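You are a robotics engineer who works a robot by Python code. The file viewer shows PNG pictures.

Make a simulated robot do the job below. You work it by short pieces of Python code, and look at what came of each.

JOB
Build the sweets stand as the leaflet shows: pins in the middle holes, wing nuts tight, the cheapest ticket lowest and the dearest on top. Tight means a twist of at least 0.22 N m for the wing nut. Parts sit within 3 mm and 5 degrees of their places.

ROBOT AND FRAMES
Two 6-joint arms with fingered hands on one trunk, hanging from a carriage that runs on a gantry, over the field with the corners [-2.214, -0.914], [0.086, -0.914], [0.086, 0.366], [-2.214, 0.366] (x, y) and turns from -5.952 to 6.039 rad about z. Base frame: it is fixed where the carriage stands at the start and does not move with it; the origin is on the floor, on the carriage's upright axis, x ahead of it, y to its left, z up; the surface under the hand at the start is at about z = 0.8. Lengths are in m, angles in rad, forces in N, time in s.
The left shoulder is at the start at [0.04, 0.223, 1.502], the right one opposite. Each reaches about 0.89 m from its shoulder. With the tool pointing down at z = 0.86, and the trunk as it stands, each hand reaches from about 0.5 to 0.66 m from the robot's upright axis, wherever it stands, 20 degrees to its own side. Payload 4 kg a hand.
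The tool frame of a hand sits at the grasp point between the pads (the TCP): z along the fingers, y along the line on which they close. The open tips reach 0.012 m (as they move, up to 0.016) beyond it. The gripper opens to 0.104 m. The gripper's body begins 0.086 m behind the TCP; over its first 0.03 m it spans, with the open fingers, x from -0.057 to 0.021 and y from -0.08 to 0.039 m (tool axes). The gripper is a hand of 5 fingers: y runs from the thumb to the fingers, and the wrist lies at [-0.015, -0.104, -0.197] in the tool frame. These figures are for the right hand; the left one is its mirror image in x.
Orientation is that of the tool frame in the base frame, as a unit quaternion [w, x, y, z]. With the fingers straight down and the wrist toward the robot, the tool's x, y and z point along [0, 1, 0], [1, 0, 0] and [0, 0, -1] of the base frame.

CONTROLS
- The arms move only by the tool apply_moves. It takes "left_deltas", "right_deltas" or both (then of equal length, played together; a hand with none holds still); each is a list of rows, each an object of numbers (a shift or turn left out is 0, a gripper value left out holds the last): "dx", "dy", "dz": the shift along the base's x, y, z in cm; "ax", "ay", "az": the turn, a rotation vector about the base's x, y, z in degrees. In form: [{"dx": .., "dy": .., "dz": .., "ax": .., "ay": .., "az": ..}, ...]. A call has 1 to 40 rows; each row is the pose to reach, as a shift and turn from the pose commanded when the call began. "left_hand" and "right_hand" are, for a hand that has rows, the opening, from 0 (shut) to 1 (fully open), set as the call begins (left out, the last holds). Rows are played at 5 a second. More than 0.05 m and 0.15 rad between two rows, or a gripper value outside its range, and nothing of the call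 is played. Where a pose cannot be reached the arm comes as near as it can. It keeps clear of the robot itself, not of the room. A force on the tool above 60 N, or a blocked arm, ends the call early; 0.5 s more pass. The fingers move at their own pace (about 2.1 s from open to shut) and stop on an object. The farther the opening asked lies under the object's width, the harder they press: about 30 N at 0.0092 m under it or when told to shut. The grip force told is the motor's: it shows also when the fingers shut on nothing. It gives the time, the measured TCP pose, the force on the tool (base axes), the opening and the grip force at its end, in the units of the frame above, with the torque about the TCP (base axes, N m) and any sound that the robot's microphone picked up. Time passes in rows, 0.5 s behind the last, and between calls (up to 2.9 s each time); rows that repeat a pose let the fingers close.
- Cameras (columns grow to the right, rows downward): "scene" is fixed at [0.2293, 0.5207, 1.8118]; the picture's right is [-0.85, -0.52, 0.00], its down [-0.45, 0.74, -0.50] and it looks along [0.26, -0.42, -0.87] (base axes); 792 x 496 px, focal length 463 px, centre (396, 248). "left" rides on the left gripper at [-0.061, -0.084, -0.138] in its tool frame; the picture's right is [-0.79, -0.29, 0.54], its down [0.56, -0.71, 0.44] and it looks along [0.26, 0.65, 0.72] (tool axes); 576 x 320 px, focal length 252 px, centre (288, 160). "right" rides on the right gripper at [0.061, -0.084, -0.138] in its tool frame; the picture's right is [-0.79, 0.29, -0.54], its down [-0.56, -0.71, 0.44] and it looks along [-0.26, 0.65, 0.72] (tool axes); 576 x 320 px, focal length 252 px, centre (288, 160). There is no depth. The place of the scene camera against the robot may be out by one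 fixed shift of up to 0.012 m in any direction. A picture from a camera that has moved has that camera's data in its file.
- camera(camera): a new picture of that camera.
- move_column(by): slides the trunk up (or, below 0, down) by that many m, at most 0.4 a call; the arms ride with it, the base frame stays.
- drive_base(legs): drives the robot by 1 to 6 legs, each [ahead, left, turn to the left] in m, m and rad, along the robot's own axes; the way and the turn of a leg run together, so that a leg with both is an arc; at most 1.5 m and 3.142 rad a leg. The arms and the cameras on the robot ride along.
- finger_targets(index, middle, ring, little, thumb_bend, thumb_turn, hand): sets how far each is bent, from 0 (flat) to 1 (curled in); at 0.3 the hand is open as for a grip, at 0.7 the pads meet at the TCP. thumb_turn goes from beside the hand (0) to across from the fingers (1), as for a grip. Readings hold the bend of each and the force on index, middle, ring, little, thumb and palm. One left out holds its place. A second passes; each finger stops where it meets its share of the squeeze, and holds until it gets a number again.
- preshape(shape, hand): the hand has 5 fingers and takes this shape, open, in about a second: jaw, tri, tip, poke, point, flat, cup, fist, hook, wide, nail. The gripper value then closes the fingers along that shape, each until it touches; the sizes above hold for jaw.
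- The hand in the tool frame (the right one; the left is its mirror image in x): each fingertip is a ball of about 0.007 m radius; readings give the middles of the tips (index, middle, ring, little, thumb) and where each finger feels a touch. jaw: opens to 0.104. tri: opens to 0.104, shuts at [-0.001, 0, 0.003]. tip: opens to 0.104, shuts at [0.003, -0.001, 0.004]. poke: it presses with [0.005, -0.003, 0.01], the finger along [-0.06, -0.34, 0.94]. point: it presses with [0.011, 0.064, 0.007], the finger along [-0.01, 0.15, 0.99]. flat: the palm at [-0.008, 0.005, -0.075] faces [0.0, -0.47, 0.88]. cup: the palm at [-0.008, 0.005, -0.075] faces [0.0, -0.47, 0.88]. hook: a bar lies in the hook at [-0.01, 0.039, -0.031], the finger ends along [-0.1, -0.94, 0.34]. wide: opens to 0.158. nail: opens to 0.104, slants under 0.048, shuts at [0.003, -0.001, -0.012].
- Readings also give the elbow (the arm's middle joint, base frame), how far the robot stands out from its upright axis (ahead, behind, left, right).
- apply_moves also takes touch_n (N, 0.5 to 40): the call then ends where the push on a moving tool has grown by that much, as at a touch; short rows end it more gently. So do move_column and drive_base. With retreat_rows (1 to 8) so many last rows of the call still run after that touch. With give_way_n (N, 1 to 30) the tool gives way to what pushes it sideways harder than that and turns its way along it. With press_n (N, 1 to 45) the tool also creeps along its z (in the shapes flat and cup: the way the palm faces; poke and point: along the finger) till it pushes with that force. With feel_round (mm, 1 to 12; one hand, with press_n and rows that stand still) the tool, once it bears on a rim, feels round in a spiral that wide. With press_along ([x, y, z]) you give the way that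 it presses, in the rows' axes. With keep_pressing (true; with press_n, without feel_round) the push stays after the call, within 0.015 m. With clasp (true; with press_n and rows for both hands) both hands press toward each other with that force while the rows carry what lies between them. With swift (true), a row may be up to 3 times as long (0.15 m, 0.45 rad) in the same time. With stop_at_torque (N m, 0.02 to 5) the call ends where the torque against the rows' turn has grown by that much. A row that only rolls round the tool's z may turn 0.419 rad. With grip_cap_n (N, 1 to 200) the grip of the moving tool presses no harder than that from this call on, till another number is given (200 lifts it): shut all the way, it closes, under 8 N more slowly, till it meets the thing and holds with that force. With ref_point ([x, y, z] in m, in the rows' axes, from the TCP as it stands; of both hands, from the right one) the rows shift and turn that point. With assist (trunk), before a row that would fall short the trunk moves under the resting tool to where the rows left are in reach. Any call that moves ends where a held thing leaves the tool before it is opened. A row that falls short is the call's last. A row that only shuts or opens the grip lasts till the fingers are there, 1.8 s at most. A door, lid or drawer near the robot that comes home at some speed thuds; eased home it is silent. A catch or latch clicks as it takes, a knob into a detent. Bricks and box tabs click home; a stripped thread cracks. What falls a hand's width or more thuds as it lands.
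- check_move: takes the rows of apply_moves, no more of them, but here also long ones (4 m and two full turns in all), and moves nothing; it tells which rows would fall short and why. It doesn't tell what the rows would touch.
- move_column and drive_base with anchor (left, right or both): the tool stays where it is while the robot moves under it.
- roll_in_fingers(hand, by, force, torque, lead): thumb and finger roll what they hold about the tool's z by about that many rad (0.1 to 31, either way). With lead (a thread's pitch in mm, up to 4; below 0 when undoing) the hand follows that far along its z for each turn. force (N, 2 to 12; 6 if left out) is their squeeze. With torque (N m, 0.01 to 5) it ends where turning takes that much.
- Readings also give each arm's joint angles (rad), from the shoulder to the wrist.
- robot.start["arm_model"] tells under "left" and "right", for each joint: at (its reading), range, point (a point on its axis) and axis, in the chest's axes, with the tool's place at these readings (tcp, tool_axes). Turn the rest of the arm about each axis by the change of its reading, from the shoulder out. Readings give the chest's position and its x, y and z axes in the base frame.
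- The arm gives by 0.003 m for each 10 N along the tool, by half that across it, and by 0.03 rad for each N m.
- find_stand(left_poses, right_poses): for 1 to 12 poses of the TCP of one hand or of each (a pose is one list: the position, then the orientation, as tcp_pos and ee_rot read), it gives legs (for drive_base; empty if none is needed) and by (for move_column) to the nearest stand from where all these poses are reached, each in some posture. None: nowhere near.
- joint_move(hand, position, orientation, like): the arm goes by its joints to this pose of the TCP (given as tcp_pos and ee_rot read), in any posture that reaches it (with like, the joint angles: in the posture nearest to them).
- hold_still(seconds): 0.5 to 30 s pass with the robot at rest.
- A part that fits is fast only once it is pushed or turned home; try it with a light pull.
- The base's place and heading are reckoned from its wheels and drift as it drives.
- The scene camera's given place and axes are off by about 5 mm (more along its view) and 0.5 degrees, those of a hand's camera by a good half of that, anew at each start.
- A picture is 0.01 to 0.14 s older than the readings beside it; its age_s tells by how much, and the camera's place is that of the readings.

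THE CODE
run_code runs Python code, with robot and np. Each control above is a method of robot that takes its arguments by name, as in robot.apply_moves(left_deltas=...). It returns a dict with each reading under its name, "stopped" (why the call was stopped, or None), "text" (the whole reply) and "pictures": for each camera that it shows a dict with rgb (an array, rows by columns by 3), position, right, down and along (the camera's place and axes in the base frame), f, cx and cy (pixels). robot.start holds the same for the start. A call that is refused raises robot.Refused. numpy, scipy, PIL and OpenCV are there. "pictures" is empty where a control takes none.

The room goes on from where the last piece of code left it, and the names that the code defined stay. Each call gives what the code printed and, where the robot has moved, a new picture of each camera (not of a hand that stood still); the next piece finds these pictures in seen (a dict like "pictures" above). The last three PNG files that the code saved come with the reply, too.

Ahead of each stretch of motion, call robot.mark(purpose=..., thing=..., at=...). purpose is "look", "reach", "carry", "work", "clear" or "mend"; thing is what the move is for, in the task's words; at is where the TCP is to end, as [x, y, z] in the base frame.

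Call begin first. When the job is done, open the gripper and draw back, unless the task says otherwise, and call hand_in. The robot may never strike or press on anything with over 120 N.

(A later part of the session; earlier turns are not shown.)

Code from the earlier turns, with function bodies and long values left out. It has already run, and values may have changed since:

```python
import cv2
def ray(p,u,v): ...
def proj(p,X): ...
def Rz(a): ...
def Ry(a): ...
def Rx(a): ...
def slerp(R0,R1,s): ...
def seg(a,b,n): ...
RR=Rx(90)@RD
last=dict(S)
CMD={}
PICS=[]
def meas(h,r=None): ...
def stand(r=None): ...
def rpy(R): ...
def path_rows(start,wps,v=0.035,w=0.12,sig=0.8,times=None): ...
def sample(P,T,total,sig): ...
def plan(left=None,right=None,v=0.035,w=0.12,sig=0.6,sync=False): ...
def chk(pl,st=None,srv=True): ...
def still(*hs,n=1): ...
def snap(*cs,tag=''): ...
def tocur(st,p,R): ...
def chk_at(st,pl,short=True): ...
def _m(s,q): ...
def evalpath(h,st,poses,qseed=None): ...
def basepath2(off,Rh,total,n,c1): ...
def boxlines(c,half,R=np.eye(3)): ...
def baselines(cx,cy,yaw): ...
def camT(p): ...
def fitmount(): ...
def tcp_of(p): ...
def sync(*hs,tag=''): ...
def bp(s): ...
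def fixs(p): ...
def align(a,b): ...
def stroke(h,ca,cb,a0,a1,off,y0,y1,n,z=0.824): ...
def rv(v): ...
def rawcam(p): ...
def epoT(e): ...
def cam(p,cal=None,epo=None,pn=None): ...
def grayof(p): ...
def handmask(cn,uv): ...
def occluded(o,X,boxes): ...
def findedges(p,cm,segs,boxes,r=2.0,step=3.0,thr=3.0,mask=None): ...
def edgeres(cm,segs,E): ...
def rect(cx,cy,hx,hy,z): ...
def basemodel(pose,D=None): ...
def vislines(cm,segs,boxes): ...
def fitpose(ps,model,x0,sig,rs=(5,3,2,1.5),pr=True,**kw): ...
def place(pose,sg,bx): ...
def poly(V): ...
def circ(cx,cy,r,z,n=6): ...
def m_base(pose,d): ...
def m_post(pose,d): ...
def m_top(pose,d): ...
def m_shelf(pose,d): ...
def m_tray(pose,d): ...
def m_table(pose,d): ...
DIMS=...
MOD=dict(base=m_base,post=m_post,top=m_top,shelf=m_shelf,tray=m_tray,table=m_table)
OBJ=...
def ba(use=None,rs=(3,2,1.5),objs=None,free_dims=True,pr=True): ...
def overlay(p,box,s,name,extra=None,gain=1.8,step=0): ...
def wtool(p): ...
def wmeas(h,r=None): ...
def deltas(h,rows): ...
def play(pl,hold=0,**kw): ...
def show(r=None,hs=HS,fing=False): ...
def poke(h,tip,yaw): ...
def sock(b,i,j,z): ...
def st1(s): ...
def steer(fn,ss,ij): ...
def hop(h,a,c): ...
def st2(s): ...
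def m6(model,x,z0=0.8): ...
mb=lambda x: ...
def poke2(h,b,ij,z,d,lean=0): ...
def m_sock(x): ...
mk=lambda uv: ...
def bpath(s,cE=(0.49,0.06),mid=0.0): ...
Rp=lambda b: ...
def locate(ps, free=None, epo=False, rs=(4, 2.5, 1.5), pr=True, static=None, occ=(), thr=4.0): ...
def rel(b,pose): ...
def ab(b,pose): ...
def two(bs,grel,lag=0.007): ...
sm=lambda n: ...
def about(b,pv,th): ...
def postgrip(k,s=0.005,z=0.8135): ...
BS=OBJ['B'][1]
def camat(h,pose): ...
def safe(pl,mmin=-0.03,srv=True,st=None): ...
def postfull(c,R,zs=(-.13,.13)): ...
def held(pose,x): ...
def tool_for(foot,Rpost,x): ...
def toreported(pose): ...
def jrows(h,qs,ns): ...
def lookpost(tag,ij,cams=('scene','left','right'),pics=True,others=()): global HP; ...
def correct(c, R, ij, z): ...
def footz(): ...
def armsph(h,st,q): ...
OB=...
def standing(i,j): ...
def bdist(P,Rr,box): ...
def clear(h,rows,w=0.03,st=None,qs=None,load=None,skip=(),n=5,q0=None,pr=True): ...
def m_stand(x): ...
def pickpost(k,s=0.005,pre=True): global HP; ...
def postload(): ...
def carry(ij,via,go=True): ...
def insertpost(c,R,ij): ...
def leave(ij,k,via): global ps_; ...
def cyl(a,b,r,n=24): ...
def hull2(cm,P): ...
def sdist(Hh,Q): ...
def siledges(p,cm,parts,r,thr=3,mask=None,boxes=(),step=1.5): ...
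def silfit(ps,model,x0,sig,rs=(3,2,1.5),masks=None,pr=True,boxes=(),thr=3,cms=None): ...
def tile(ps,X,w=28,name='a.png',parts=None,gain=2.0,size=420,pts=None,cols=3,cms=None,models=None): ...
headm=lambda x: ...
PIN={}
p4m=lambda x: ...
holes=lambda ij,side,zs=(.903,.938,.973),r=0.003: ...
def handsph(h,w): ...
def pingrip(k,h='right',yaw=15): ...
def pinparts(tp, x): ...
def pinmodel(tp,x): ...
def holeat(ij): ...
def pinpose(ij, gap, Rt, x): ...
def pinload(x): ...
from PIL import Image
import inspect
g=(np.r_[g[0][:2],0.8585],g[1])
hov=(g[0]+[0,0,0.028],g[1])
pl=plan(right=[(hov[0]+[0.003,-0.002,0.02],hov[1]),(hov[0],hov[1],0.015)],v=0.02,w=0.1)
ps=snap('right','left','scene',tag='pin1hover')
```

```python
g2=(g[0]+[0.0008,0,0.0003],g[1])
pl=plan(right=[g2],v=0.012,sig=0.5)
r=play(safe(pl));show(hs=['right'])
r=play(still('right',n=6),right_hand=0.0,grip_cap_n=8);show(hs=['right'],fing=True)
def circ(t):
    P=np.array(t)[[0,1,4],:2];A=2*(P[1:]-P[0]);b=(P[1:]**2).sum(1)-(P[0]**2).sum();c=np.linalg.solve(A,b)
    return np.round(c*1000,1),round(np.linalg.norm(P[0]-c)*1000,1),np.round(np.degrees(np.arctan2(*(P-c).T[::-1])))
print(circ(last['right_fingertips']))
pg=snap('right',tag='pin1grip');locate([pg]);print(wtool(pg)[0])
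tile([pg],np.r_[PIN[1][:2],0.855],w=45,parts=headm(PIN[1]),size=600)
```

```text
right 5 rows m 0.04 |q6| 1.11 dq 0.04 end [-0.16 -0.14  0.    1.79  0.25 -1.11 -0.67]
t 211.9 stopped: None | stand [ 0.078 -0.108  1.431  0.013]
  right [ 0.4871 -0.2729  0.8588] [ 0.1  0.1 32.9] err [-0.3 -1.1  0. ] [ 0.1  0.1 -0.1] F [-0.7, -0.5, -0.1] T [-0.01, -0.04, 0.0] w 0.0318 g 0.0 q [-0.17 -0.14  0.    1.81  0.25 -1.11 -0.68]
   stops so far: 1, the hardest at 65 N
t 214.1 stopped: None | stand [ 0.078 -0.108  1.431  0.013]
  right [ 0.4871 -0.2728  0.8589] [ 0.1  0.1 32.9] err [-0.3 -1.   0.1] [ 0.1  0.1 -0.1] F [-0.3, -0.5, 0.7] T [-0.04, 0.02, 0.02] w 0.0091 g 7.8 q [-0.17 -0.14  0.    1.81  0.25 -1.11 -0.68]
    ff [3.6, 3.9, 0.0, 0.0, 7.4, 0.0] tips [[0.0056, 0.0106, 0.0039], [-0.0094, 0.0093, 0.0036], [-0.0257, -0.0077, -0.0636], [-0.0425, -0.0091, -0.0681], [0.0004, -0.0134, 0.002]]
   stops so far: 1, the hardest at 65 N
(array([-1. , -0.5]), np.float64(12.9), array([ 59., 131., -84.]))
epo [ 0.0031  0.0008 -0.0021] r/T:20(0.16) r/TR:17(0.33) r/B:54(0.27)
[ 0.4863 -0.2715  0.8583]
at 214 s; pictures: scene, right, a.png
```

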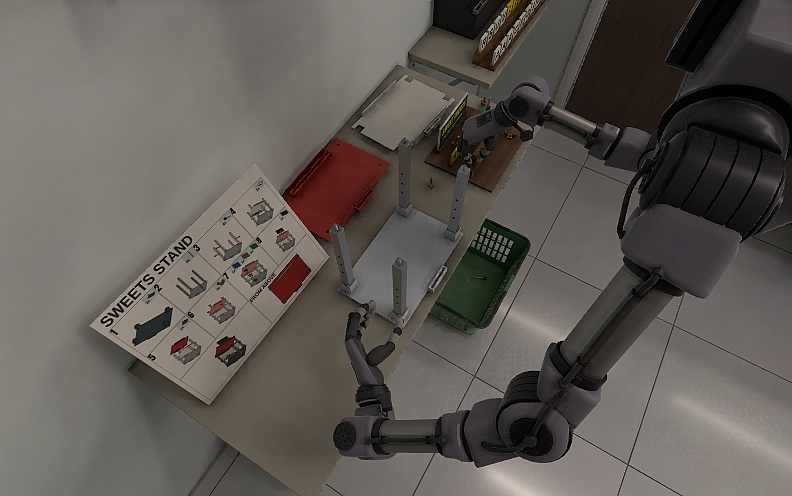

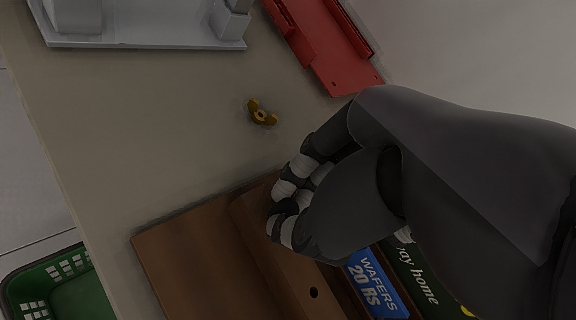

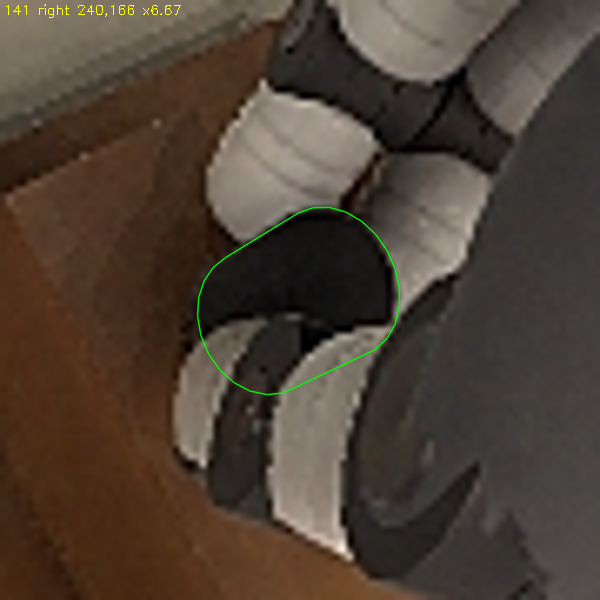

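```python
tp=wtool(pg);hc=tp[1].T@(np.r_[PIN[1][:2],0.8546]-tp[0]);print(hc)
HPIN=np.array([-0.0013,0.0003,hc[2],0,0])
def pinpath(h,ij,Rt,x,gap=0.012,lift=0.042):
    c0=CMD[h];up=(c0[0]+[0,0,lift],c0[1],0.012);pre=pinpose(ij,gap,Rt,x)
    back=(pre[0]+[0,ij[1]*0.03,0.002],pre[1])
    return [up,back,(pre[0],pre[1],0.012)]
for t in (0,12,25):
    Ri=Rz(BS[2])@Ry(t)@RR
    pl=plan(right=pinpath('right',(1,-1),Ri,HPIN),v=0.025,w=0.1)
    m,qs=evalpath('right',stand(),pl['right'],last['right_joint angles']);print(t,len(pl['right']),round(m,2),np.abs(qs[:,5]).min(),np.round(qs[-1],2))
    clear('right',pl['right'][5:],0.01,load=pinload(HPIN),skip=('pin1',))
```

```text
[-0.0019  0.0011  0.0037]
0 25 0.04 0.940909837158256 [ 0.12  0.04  0.    1.18  1.81 -0.94 -0.33]
  clear right sign-hand35 -1mm@14; post1-1-load2 12mm@19; rack-load2 14mm@0; pin3-hand39 25mm@16; tickets-hand37 31mm@19
12 26 0.04 0.9028396854071393 [ 0.08  0.01  0.    1.32  1.56 -0.9   0.05]
  clear right sign-hand23 -0mm@13; post1-1-load2 12mm@20; rack-load2 14mm@0; tickets-hand36 34mm@18; tickets-load2 43mm@2
25 27 0.04 0.9399214355964001 [ 0.06 -0.02  0.    1.41  1.3  -0.94  0.43]
  clear right sign-hand23 2mm@14; post1-1-load2 12mm@21; rack-load2 13mm@0; tickets-hand35 34mm@18; tickets-load2 44mm@2
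at 214 s; pictures: none, as the robot has not moved
```

```python
def pinpath(h,ij,Rt,x,mid,s=0.6,gap=0.012,lift=0.042):
    c0=CMD[h];up=(c0[0]+[0,0,lift],c0[1],0.012);pre=pinpose(ij,gap,Rt,x)
    back=(pre[0]+[-0.004*(ij[0]>0),ij[1]*0.02,0.004],pre[1])
    return [up,(np.array(mid),slerp(c0[1],pre[1],s)),back,(pre[0],pre[1],0.012)]
for t in (0,12):
  for mid,s in (([0.50,-0.22,0.95],0.6),([0.505,-0.21,0.96],0.7),([0.51,-0.2,0.965],0.75)):
    Ri=Rz(BS[2])@Ry(t)@RR
    pl=plan(right=pinpath('right',(1,-1),Ri,HPIN,mid,s),v=0.025,w=0.1)
    m,qs=evalpath('right',stand(),pl['right'],last['right_joint angles']);print(t,mid,len(pl['right']),round(m,2),np.abs(qs[:,5]).min(),np.round(qs[-1],2))
    fin=pinpose((1,-1),-0.04,Ri,HPIN)
    clear('right',pl['right'][5:],0.01,load=pinload(HPIN),skip=('pin1',))
  clear('right',pl['right'][-1:]+seg(pl['right'][-1],fin,4),0.01,skip=('pin1',),q0=qs[-1])
```

```text
0 [0.5, -0.22, 0.95] 25 0.04 0.9409014182502803 [ 0.12  0.04  0.    1.18  1.81 -0.94 -0.33]
  clear right post1-1-load2 12mm@19; sign-hand35 13mm@15; rack-load2 15mm@0; tickets-hand37 31mm@19; pin3-hand39 31mm@16
0 [0.505, -0.21, 0.96] 25 0.04 0.9409014015222414 [ 0.12  0.04  0.    1.18  1.81 -0.94 -0.33]
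  clear right post1-1-load2 12mm@19; sign-hand35 14mm@15; rack-load2 16mm@0; tickets-hand37 31mm@19; pin3-hand39 31mm@16
0 [0.51, -0.2, 0.965] 25 0.04 0.9409013905444655 [ 0.12  0.04  0.    1.18  1.81 -0.94 -0.33]
  clear right post1-1-load2 12mm@19; sign-hand35 15mm@15; rack-load2 16mm@0; tickets-hand37 31mm@19; pin3-hand39 31mm@16
  clear right post1-1-hand0 -1mm@4; tickets-hand37 31mm@0; sign-hand36 35mm@0; pin3-hand39 35mm@0; rack-hand39 38mm@4
12 [0.5, -0.22, 0.95] 25 0.04 0.9028410999870768 [ 0.08  0.01  0.    1.32  1.56 -0.9   0.05]
  clear right post1-1-load2 12mm@19; sign-hand23 15mm@14; rack-load2 17mm@0; tickets-hand36 35mm@18; tray-load2 48mm@0
12 [0.505, -0.21, 0.96] 25 0.04 0.9028410999190334 [ 0.08  0.01  0.    1.32  1.56 -0.9   0.05]
  clear right post1-1-load2 12mm@19; rack-load2 17mm@0; sign-hand35 18mm@15; tickets-hand36 35mm@18; tray-load2 48mm@0
12 [0.51, -0.2, 0.965] 25 0.04 0.9028410994017911 [ 0.08  0.01  0.    1.32  1.56 -0.9   0.05]
  clear right post1-1-load2 12mm@19; rack-load2 17mm@0; sign-hand35 20mm@15; tickets-hand36 35mm@18; tray-load2 48mm@0
  clear right post1-1-hand6 -1mm@4; tickets-hand36 35mm@0; sign-hand35 38mm@0; pin3-hand39 53mm@0; rack-hand37 56mm@0
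at 214 s; pictures: none, as the robot has not moved
```

```python
Ri=Rz(BS[2])@Ry(8)@RR
pl=plan(right=pinpath('right',(1,-1),Ri,HPIN,[0.505,-0.21,0.96],0.7),v=0.025,w=0.1)
safe(pl);clear('right',pl['right'][5:],0.01,load=pinload(HPIN),skip=('pin1',))
robot.mark(purpose='carry',thing='pin',at=list(pinpose((1,-1),-0.04,Ri,HPIN)[0]))
r=play(pl);show(hs=['right'],fing=True);print(circ(last['right_fingertips']))
OB.pop('pin1')
ps=snap('right','left','scene',tag='pin1pre')
locate(ps[:2]);tp=wtool(ps[0]);print(tp[0],CMD['right'][0])
tile(ps,holeat((1,-1))+[0,-0.02,0],w=[50,36,24],parts=pinmodel(tp,HPIN)+holes((1,-1),-1),size=520)
```

```text
right 25 rows m 0.04 |q6| 0.91 dq 0.10 end [ 0.09  0.02  0.    1.28  1.64 -0.91 -0.08]
  clear right post1-1-load2 12mm@19; sign-hand35 16mm@15; rack-load2 17mm@0; tickets-hand36 33mm@18; pin3-hand39 45mm@16
t 219.5 stopped: None | stand [ 0.078 -0.108  1.431  0.013]
  right [ 0.5764 -0.1368  0.9387] [89.7  8.  -0.6] err [ 1.5 -0.8 -0.6] [-0.3  0.   0.2] F [-0.8, -1.0, -0.8] T [-0.02, 0.01, -0.04] w 0.0091 g 7.9 q [ 0.08  0.02  0.    1.3   1.64 -0.91 -0.07]
    ff [3.9, 4.3, 0.1, 0.0, 7.0, 0.1] tips [[0.0056, 0.0106, 0.0039], [-0.0094, 0.0093, 0.0036], [-0.027, -0.0047, -0.0653], [-0.0422, -0.0085, -0.0701], [0.0004, -0.0134, 0.002]]
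   stops so far: 1, the hardest at 65 N
(array([-1. , -0.5]), np.float64(12.9), array([ 59., 131., -84.]))
epo [ 0.0031  0.0008 -0.0021] r/T:19(0.18) r/SH:53(0.12) r/B:13(0.17) r/S11:56(0.07) r/S1-1:53(0.15) l/TR:10(0.05) l/S11:32(0.11) l/S1-1:20(0.04) l/S-1-1:60(0.12) l/S-11:37(0.19)
[ 0.574  -0.1342  0.9396] [ 0.5749 -0.1359  0.9393]
at 220 s; pictures: scene, right, a.png
```

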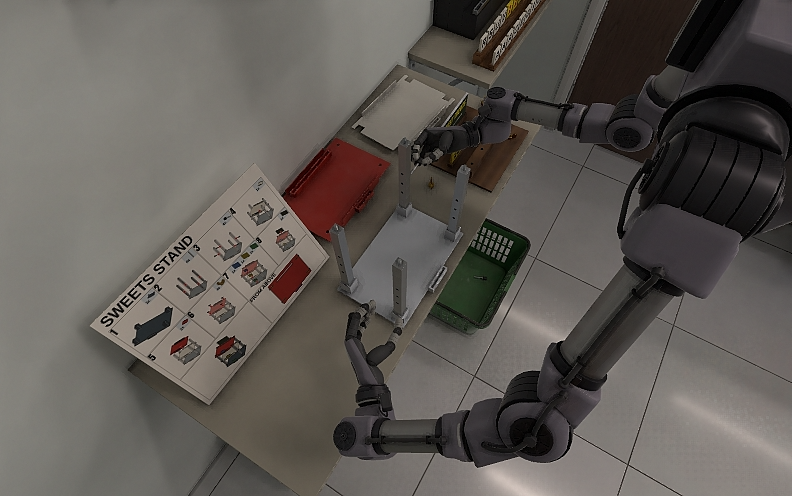

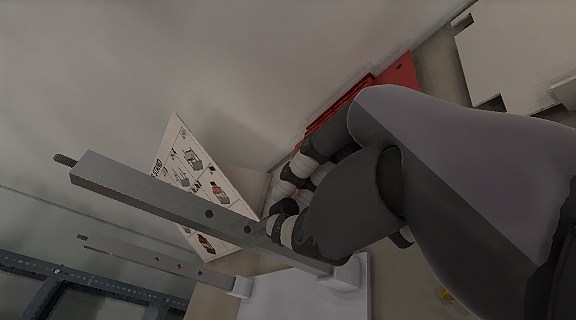

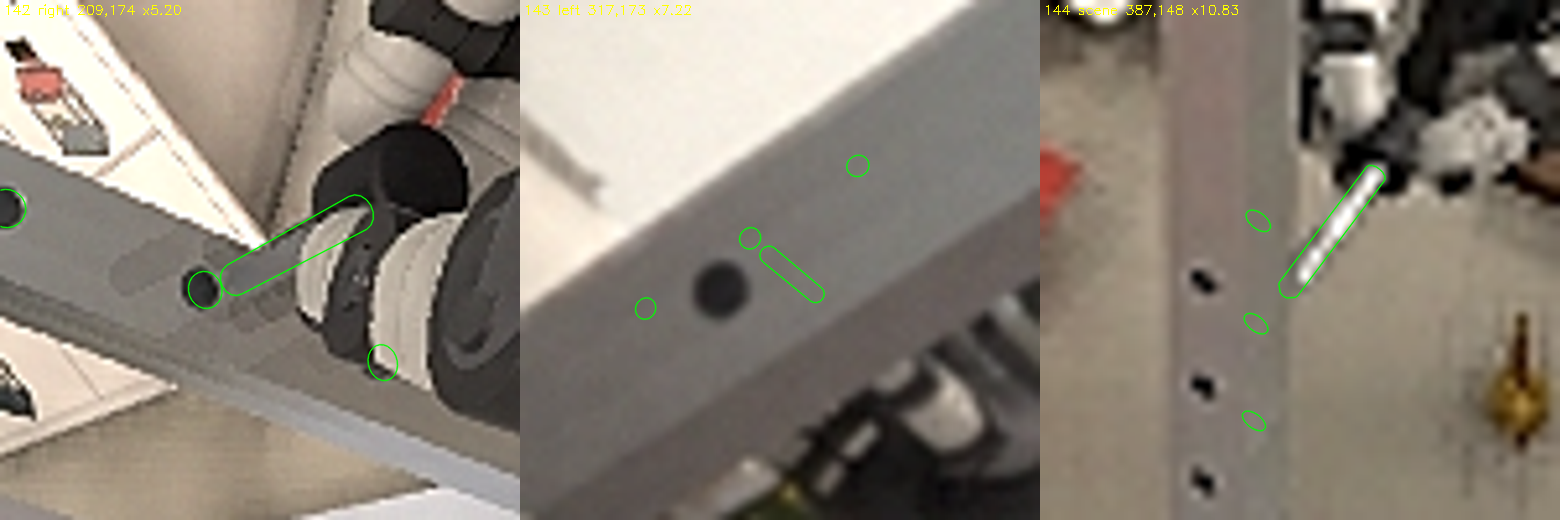

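```python
def enh(p,X,w,size=700,lo=None,hi=None,parts=None,pts=None):
    cm=cam(p);uv=np.round(proj(cm,X));b=[int(v) for v in (uv[0]-w,uv[1]-w,uv[0]+w,uv[1]+w)];s=size/(2*w)
    a=np.array(Image.fromarray(p['rgb']).crop(b).resize((size,size),Image.BICUBIC)).astype(float)
    lo=np.percentile(a,5) if lo is None else lo;hi=np.percentile(a,80) if hi is None else hi
    im=np.clip((a-lo)/(hi-lo)*255,0,255).astype(np.uint8).copy()
    for P in parts or []:cv2.polylines(im,[np.round((hull2(cm,P)-b[:2])*s*16-8).astype(np.int32)],True,(0,255,0),1,cv2.LINE_AA,4)
    for Q in (pts if pts is not None else []):cv2.circle(im,tuple(int(v) for v in np.round((proj(cm,Q)-b[:2])*s*16-8)),48,(255,0,255),1,cv2.LINE_AA,4)
    cv2.putText(im,'%d %s %d,%d x%.2f'%(p['i'],p['cam'],b[0],b[1],s),(3,14),0,0.5,(255,255,0),1)
    return im
X=holeat((1,-1))+[0,-0.02,0];pp=pinmodel(tp,HPIN)+holes((1,-1),-1)
Image.fromarray(np.hstack([enh(ps[0],X,25,lo=30,hi=90),enh(ps[0],X,25,lo=30,hi=90,parts=pp)])).save('a.png')
```

```text
at 220 s; pictures: a.png
```

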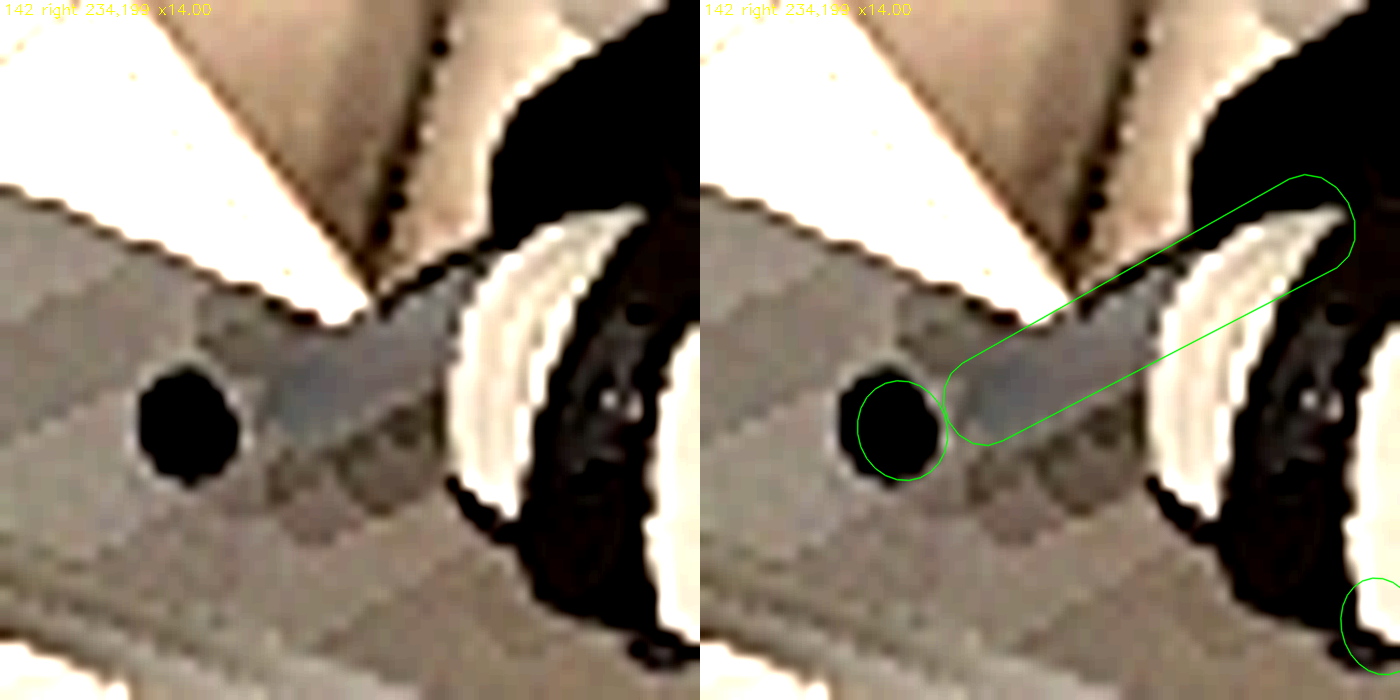

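```python
def blob(p,X,w=6,fr=0.5):
    cm=cam(p);uv=proj(cm,X);g=p['rgb'].astype(float).mean(2)
    for it in range(3):
        x0,y0=np.round(uv).astype(int);a=g[y0-w:y0+w,x0-w:x0+w];yy,xx=np.mgrid[y0-w:y0+w,x0-w:x0+w]+0.5
        lo=a.min();hi=np.percentile(a,75);m=np.clip((hi-a)/(hi-lo)*2-0.5,0,1)*((xx-uv[0])**2+(yy-uv[1])**2<w*w)
        uv=np.array([(m*xx).sum(),(m*yy).sum()])/m.sum()
    return uv,m.sum()
def holemeas(p,ij,z=0.938,w=6):
    X=holeat(ij)+[0,0,z-0.938];uv,a=blob(p,X,w);o,d=ray(cam(p),*uv);n=Rz(BS[2])@[0,1,0.]
    Y=o+d*((X-o)@n)/(d@n);dist=np.linalg.norm(Y-o);dep=(Y-o)@cam(p)['along']
    print('hole',z,np.round((Y-X)*1000,1),'dia %.1f'%(2000*np.sqrt(a/np.pi*(dep/p['f'])**2*(dep/dist)/abs(d@n))));return Y
H=holemeas(ps[0],(1,-1));holemeas(ps[0],(1,-1),0.973)
c,d=pinparts(tp,HPIN);print('tip',c+d*0.047,d,'hole',H)
a=Rz(BS[2])@[0,1,0.];e=H-(c+d*0.047);print('gap',e@a,'lat',e-a*(e@a))
X=holeat((1,-1))+[0,-0.025,0]
Image.fromarray(np.hstack([enh(ps[2],X,14,lo=20,hi=160),enh(ps[2],X,14,lo=20,hi=160,parts=pp+holes((1,-1),1))])).save('a.png')
```

```text
hole 0.938 [-0.1  0.   1. ] dia 6.5
hole 0.973 [-0.1  0.   0.8] dia 6.5
tip [ 0.5746 -0.0835  0.9381] [ 0.0103  0.9999 -0.0035] hole [ 0.5758 -0.0732  0.939 ]
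gap 0.010277983695584261 lat [ 0.001  -0.      0.0008]
at 220 s; pictures: a.png
```

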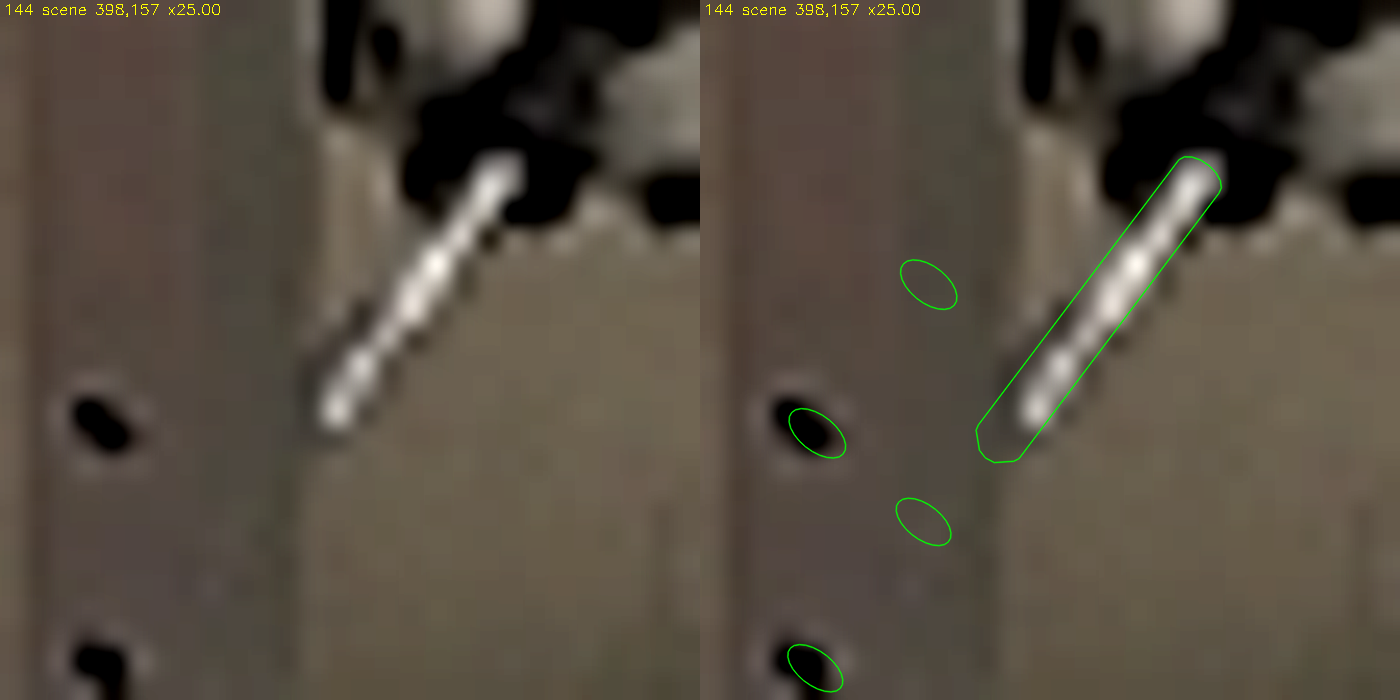

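```python
c0=CMD['right'];cor=np.array([0.0013,0,0.0008])
start=c0[0]+cor
pl=plan(right=[(start+a*0.005,c0[1]),(start+a*0.053,c0[1])],v=0.004,sig=0.5)
robot.mark(purpose='work',thing='pin',at=list(start+a*0.051))
r=play(safe(pl),touch_n=3);show(hs=['right'],fing=True);print('adv',(CMD['right'][0]-start)@a)
ps=snap('right','left','scene',tag='pin1in')
locate(ps[:2]);tp=wtool(ps[0]);print(tp[0],CMD['right'][0])
tile(ps,holeat((1,-1))+[0,0.005,0],w=[50,36,24],parts=pinmodel(tp,HPIN),size=520)
```

```text
right 16 rows m 0.11 |q6| 0.87 dq 0.02 end [ 0.1  -0.09  0.    1.26  1.54 -0.87 -0.09]
t 223.1 stopped: None | stand [ 0.078 -0.108  1.431  0.013]
  right [ 0.5761 -0.0838  0.9398] [89.8  7.9 -0.7] err [-0.8 -0.8 -0.3] [-0.2 -0.1  0.1] F [-0.9, 1.0, 0.4] T [0.02, 0.0, 0.01] w 0.0091 g 8.2 q [ 0.09 -0.09  0.    1.28  1.53 -0.88 -0.08]
    ff [3.9, 4.6, 0.0, 0.0, 7.3, 0.0] tips [[0.0056, 0.0106, 0.0039], [-0.0094, 0.0093, 0.0036], [-0.027, -0.0047, -0.0653], [-0.0422, -0.0085, -0.0701], [0.0004, -0.0134, 0.002]]
   stops so far: 1, the hardest at 65 N
adv 0.053000000000000005
epo [ 0.0031  0.0008 -0.0021] r/T:28(0.31) r/SH:28(0.15) r/S11:60(0.06) r/S1-1:48(0.26) l/TR:10(0.04) l/B:3(0.38) l/S11:34(0.10) l/S1-1:17(0.51) l/S-1-1:61(0.13) l/S-11:39(0.17)
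[ 0.5769 -0.0823  0.9419] [ 0.5769 -0.0829  0.9401]
at 223 s; pictures: scene, right, a.png
```

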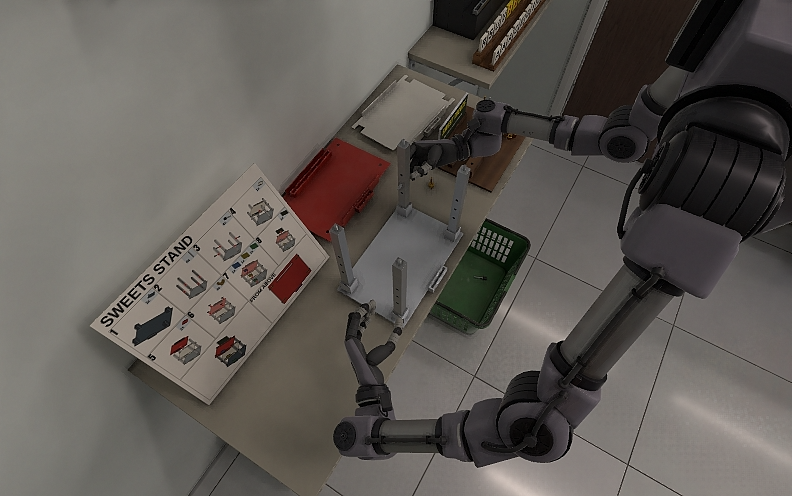

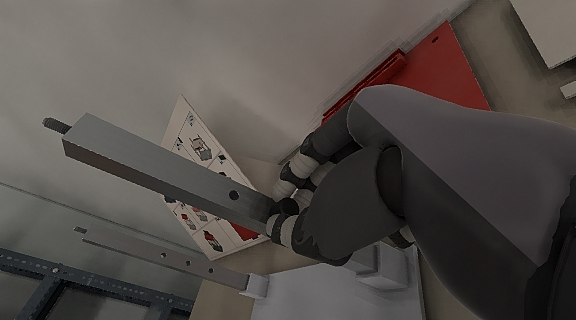

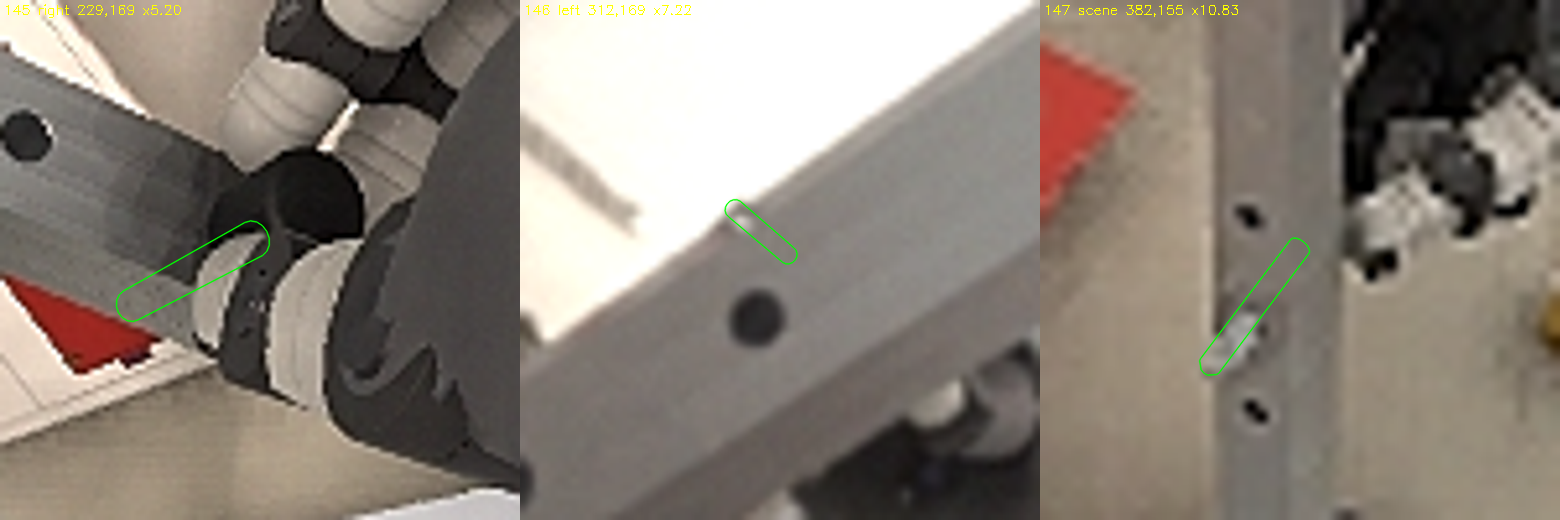

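```python
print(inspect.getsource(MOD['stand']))
def leanmodel(ij):
    def f(x):
        sg,bx=MOD['stand'](np.r_[sock(BS,*ij,0)[:2],BS[2]],DIMS['stand']);o=sock(BS,*ij,0.808);R=Rx(x[0])@Ry(x[1]);t=np.array([x[2],x[3],0])
        return [(o+t+R@(a-o),o+t+R@(b-o)) for a,b in sg],[(o+t+R@(np.array(c)-o),h,R@Rb) for c,h,Rb in bx]
    return f
st_=[k for k in OBJ if k!='S1-1']
for grp in (PICS[142:145],PICS[145:148]):
    X=locate(grp,free={'lean':(leanmodel((1,-1)),[0,0,0,0],[1.5,1.5,.0004,.0004])},static=st_)
    tp=wtool(grp[0]);c,d=pinparts(tp,HPIN);x=X['lean'];face=holeat((1,-1))+[x[2]+0.13*np.radians(x[1]),x[3]-0.13*np.radians(x[0]),0]
    print('gap head-post %.1f mm'%(1000*((face-(c+d*0.0073))@a)))
X=holeat((1,-1));hd=[cyl(c-d*0.0073,c+d*0.0073,0.0076)]
Image.fromarray(np.hstack([enh(ps[0],X,30,lo=5,hi=70),enh(ps[0],X,30,lo=5,hi=70,parts=hd)])).save('a.png')
```

```text
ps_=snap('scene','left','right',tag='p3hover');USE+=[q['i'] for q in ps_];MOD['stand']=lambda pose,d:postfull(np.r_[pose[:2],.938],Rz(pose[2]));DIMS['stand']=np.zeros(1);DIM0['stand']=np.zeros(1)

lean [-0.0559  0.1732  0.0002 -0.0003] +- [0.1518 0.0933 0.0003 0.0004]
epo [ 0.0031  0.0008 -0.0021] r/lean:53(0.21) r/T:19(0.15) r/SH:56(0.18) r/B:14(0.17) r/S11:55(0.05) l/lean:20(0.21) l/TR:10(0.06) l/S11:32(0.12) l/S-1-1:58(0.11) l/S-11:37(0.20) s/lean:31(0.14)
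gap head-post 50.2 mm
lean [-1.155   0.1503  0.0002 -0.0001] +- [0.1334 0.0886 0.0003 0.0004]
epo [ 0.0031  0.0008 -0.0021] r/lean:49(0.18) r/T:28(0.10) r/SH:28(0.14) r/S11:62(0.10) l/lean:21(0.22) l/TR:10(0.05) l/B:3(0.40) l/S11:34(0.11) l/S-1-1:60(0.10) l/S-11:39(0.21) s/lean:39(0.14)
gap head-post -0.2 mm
at 223 s; pictures: a.png
```

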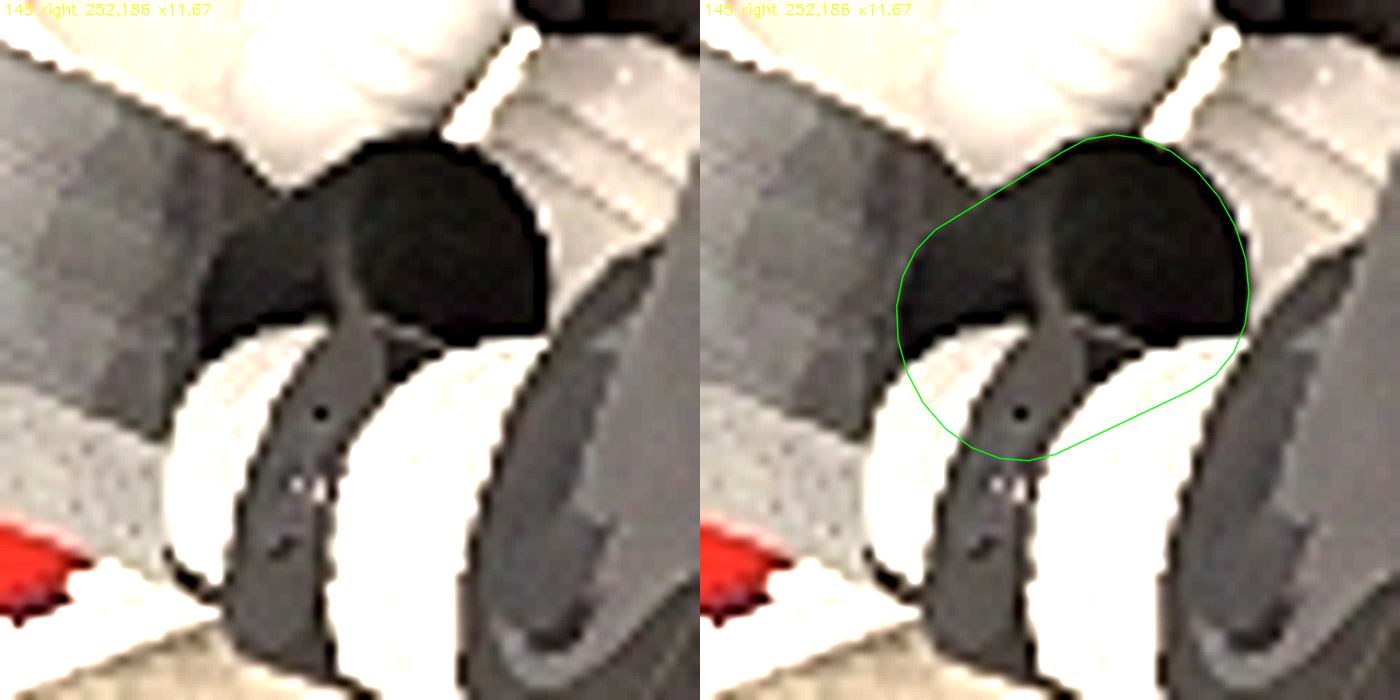

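```python
c0=CMD['right']
g=pingrip(3,'right',10);g=(np.r_[g[0][:2],0.8585],g[1]);hov=(g[0]+[0,0,0.028],g[1])
back=(c0[0]-a*0.03+[-0.003,0,0.002],c0[1],0.015)
mid=(np.array([0.50,-0.23,0.965]),slerp(c0[1],g[1],0.35))
wps=[back,mid,(hov[0]+[0,0.01,0.025],hov[1]),(hov[0],hov[1],0.015)]
pl=plan(right=wps,v=0.035,w=0.12);pl['right']=[c0]*2+pl['right']
safe(pl);clear('right',pl['right'][5:]+[g],0.031,skip=('pin3',),q0=last['right_joint angles'])
```

```text
right 22 rows m 0.11 |q6| 0.87 dq 0.15 end [-0.23  0.13  0.    1.89  0.21 -1.02 -0.14]
  clear right rack-hand0 8mm@17; tickets-hand6 24mm@17; sign-hand35 35mm@1; tray-hand0 39mm@17; post1-1-hand0 42mm@0
at 223 s; pictures: scene
```

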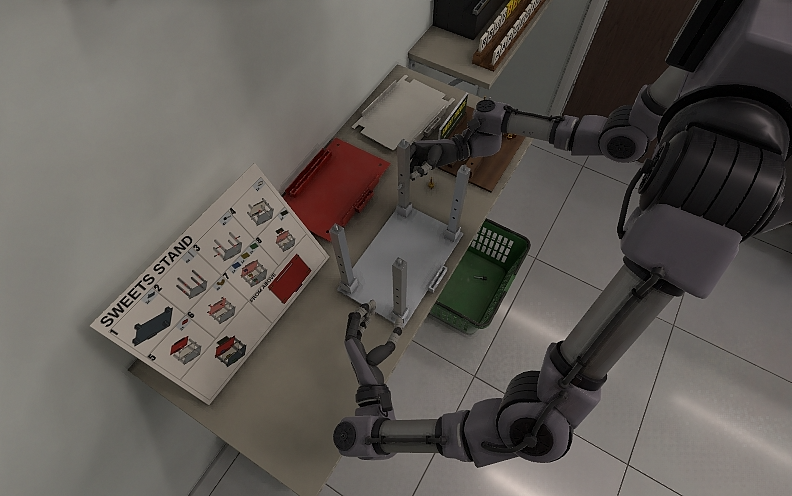

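```python
def release(h,to,op=0.3,n=2,v=0.015,thing='pin',**kw):
    pl=plan(**{h:[(to[0],to[1])]},v=v,sig=0.5);pl[h]=[CMD[h]]*n+pl[h];safe(pl)
    robot.mark(purpose='clear',thing=thing,at=list(to[0]));return play(pl,**{h+'_hand':op},**kw)
release('right',back,0.3,n=3);show(hs=['right'])
OB['pinFR']=(holeat((1,-1))+a*0.0127,[0.008,0.028,0.008],Rz(BS[2]))
pl=plan(right=wps[1:],v=0.035,w=0.12);safe(pl);clear('right',pl['right'],0.031,skip=('pin3',))
robot.mark(purpose='reach',thing='pin',at=list(g[0]))
r=play(pl);show(hs=['right'])
ps=snap('right','left','scene',tag='pin3hover')
X=locate(ps,free={'lean':(leanmodel((1,-1)),[0,0,0,0],[1.5,1.5,.0004,.0004])},static=st_);tp=wtool(ps[0]);print(tp[0]-CMD['right'][0])
pin_in=lambda ij:[cyl(holeat(ij),holeat(ij)+Rz(BS[2])@[0,-ij[1]*0.0395,0],0.0025),cyl(holeat(ij),holeat(ij)+Rz(BS[2])@[0,ij[1]*0.0146,0],0.0076)]
Image.fromarray(np.hstack([enh(ps[0],np.r_[PIN[3][:2],0.855],35,520,5,110,headm(PIN[3])),enh(ps[0],holeat((1,-1)),25,520,5,130,pin_in((1,-1))),enh(ps[2],holeat((1,-1)),20,520,5,150,pin_in((1,-1)))])).save('a.png')
```

```text
right 8 rows m 0.11 |q6| 0.87 dq 0.03 end [ 0.08 -0.03  0.    1.3   1.58 -0.89 -0.06]
t 226.2 stopped: None | stand [ 0.078 -0.108  1.431  0.013]
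  right [ 0.5737 -0.1136  0.942 ] [89.7  8.  -0.6] err [ 0.2 -0.6 -0.1] [-0.3  0.   0.2] F [-0.5, 0.4, 0.8] T [-0.03, -0.02, -0.01] w 0.033 g 0.0 q [ 0.07 -0.03  0.    1.32  1.57 -0.9  -0.05]
   stops so far: 1, the hardest at 65 N
  right 18 rows m 0.17 |q6| 0.89 dq 0.15 end [-0.23  0.13  0.    1.89  0.21 -1.02 -0.14]
  clear right pinFR-hand6 17mm@0; post1-1-hand6 31mm@0; sign-hand35 35mm@2; tickets-hand6 35mm@17; rack-hand0 36mm@17
t 230.0 stopped: None | stand [ 0.078 -0.108  1.431  0.013]
  right [ 0.4849 -0.3929  0.8874] [-0.1  0.1 10.1] err [-2.1 -1.9  0.9] [-0.1  0.1  0.1] F [0.4, 0.5, -1.0] T [-0.03, -0.02, 0.02] w 0.033 g 0.0 q [-0.25  0.14  0.    1.91  0.22 -1.02 -0.14]
   stops so far: 1, the hardest at 65 N
lean [-0.1138  0.0687 -0.     -0.    ] +- [0.2205 0.1556 0.0003 0.0004]
epo [ 0.0031  0.0008 -0.0021] r/SH:47(0.11) r/TR:25(0.12) l/lean:20(0.14) l/TR:9(0.11) l/S11:34(0.09) l/S-1-1:68(0.10) l/S-11:40(0.20) s/lean:36(0.10)
[-0.0023 -0.0002  0.0003]
at 230 s; pictures: scene, right, a.png
```

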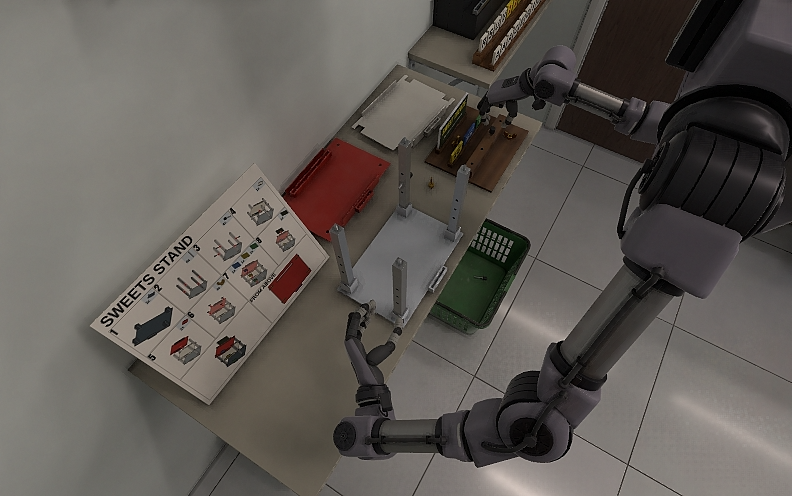

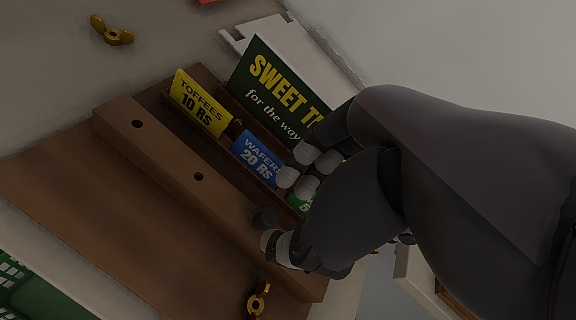

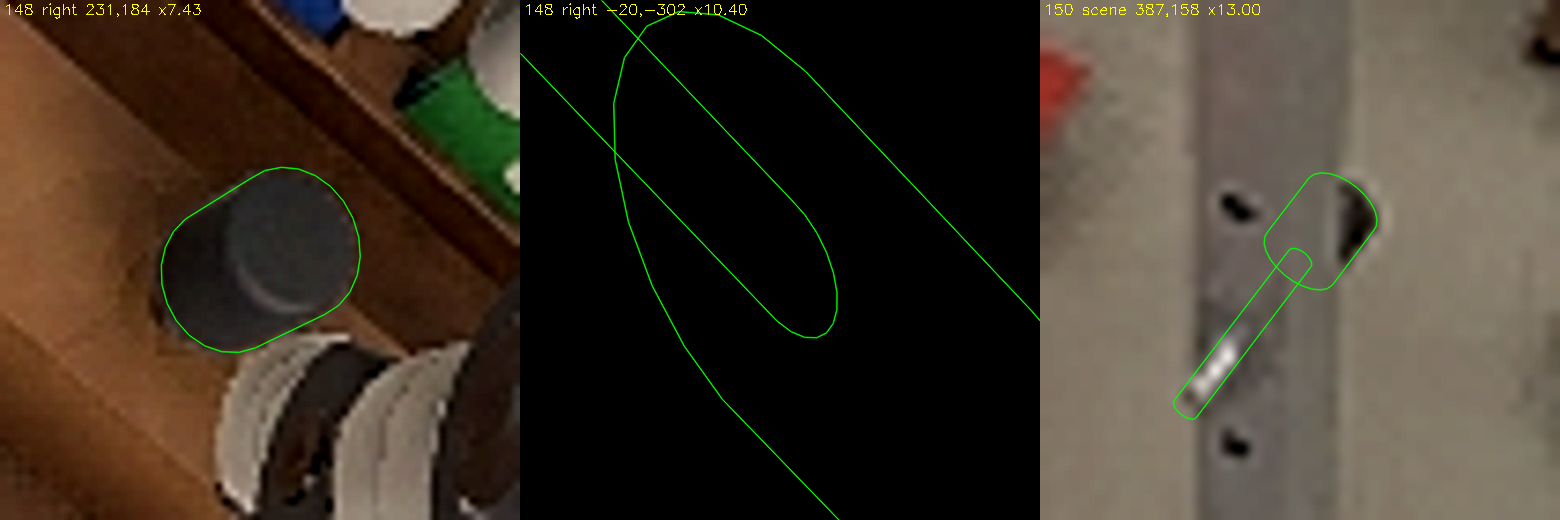

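```python
g2=(g[0]+[0.0017,0.0003,-0.0002],g[1])
r=play(safe(plan(right=[g2],v=0.012,sig=0.5)))
r=play(still('right',n=6),right_hand=0.0,grip_cap_n=8);show(hs=['right'],fing=True)
print(circ(last['right_fingertips']))
pg=snap('right',tag='pin3grip');locate([pg]);tp=wtool(pg);hc=tp[1].T@(np.r_[PIN[3][:2],0.8548]-tp[0]);print(hc)
Image.fromarray(enh(pg,np.r_[PIN[3][:2],0.855],35,520,5,110,headm(PIN[3]))).save('a.png')
HPIN=np.array([-0.0013,0.0003,hc[2],0,0])
for t in (0,8,16):
    Ri=Rz(BS[2])@Ry(t)@RR
    pl=plan(right=pinpath('right',(-1,-1),Ri,HPIN,[0.46,-0.26,0.945],0.6),v=0.03,w=0.11)
    m,qs=evalpath('right',stand(),pl['right']+[pinpose((-1,-1),-0.04,Ri,HPIN)],last['right_joint angles']);print(t,len(pl['right']),round(m,2),np.abs(qs[:,5]).min(),np.round(qs[-1],2))
    clear('right',pl['right'][5:],0.01,load=pinload(HPIN),skip=('pin3',))
```

```text
right 5 rows m 0.31 |q6| 0.94 dq 0.04 end [-0.22  0.11  0.    1.79  0.21 -0.94 -0.17]
t 233.8 stopped: None | stand [ 0.078 -0.108  1.431  0.013]
  right [ 0.4873 -0.392   0.8588] [-0.1  0.1 10. ] err [-1.4 -1.3  0.5] [-0.1  0.1  0. ] F [0.4, 1.0, -0.4] T [-0.02, -0.01, -0.04] w 0.0087 g 7.7 q [-0.23  0.12  0.    1.81  0.22 -0.94 -0.17]
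    ff [3.4, 3.8, 0.1, 0.0, 7.0, 0.0] tips [[0.0062, 0.0092, 0.0033], [-0.0104, 0.0092, 0.0043], [-0.0269, -0.0066, -0.0632], [-0.0418, -0.0078, -0.0692], [-0.0002, -0.0139, 0.0026]]
   stops so far: 1, the hardest at 65 N
(array([-2.1, -0.9]), np.float64(13.1), array([ 51., 129., -82.]))
epo [ 0.0031  0.0008 -0.0021] r/SH:34(0.14) r/TR:22(0.08)
[-0.0027  0.0005  0.0032]
0 22 0.1 0.8568633805784056 [-0.28 -0.1   0.    1.59  1.68 -0.93 -0.33]
  clear right post-1-1-load2 12mm@16; rack-load2 18mm@0; rack-hand23 46mm@14; tray-load2 49mm@0; post-1-1-hand0 51mm@16
8 23 0.07 0.8785769913680119 [-0.31 -0.13  0.    1.66  1.51 -0.91 -0.1 ]
  clear right post-1-1-load2 12mm@17; rack-load2 15mm@0; rack-hand23 45mm@15; tray-load2 46mm@0; post-1-1-hand6 51mm@17
16 23 0.03 0.8993158734468241 [-0.32 -0.17  0.    1.72  1.34 -0.93  0.13]
  clear right post-1-1-load2 12mm@17; rack-load2 16mm@0; rack-hand23 46mm@15; tray-load2 47mm@0; post-1-1-hand6 51mm@17
at 234 s; pictures: scene, right, a.png
```

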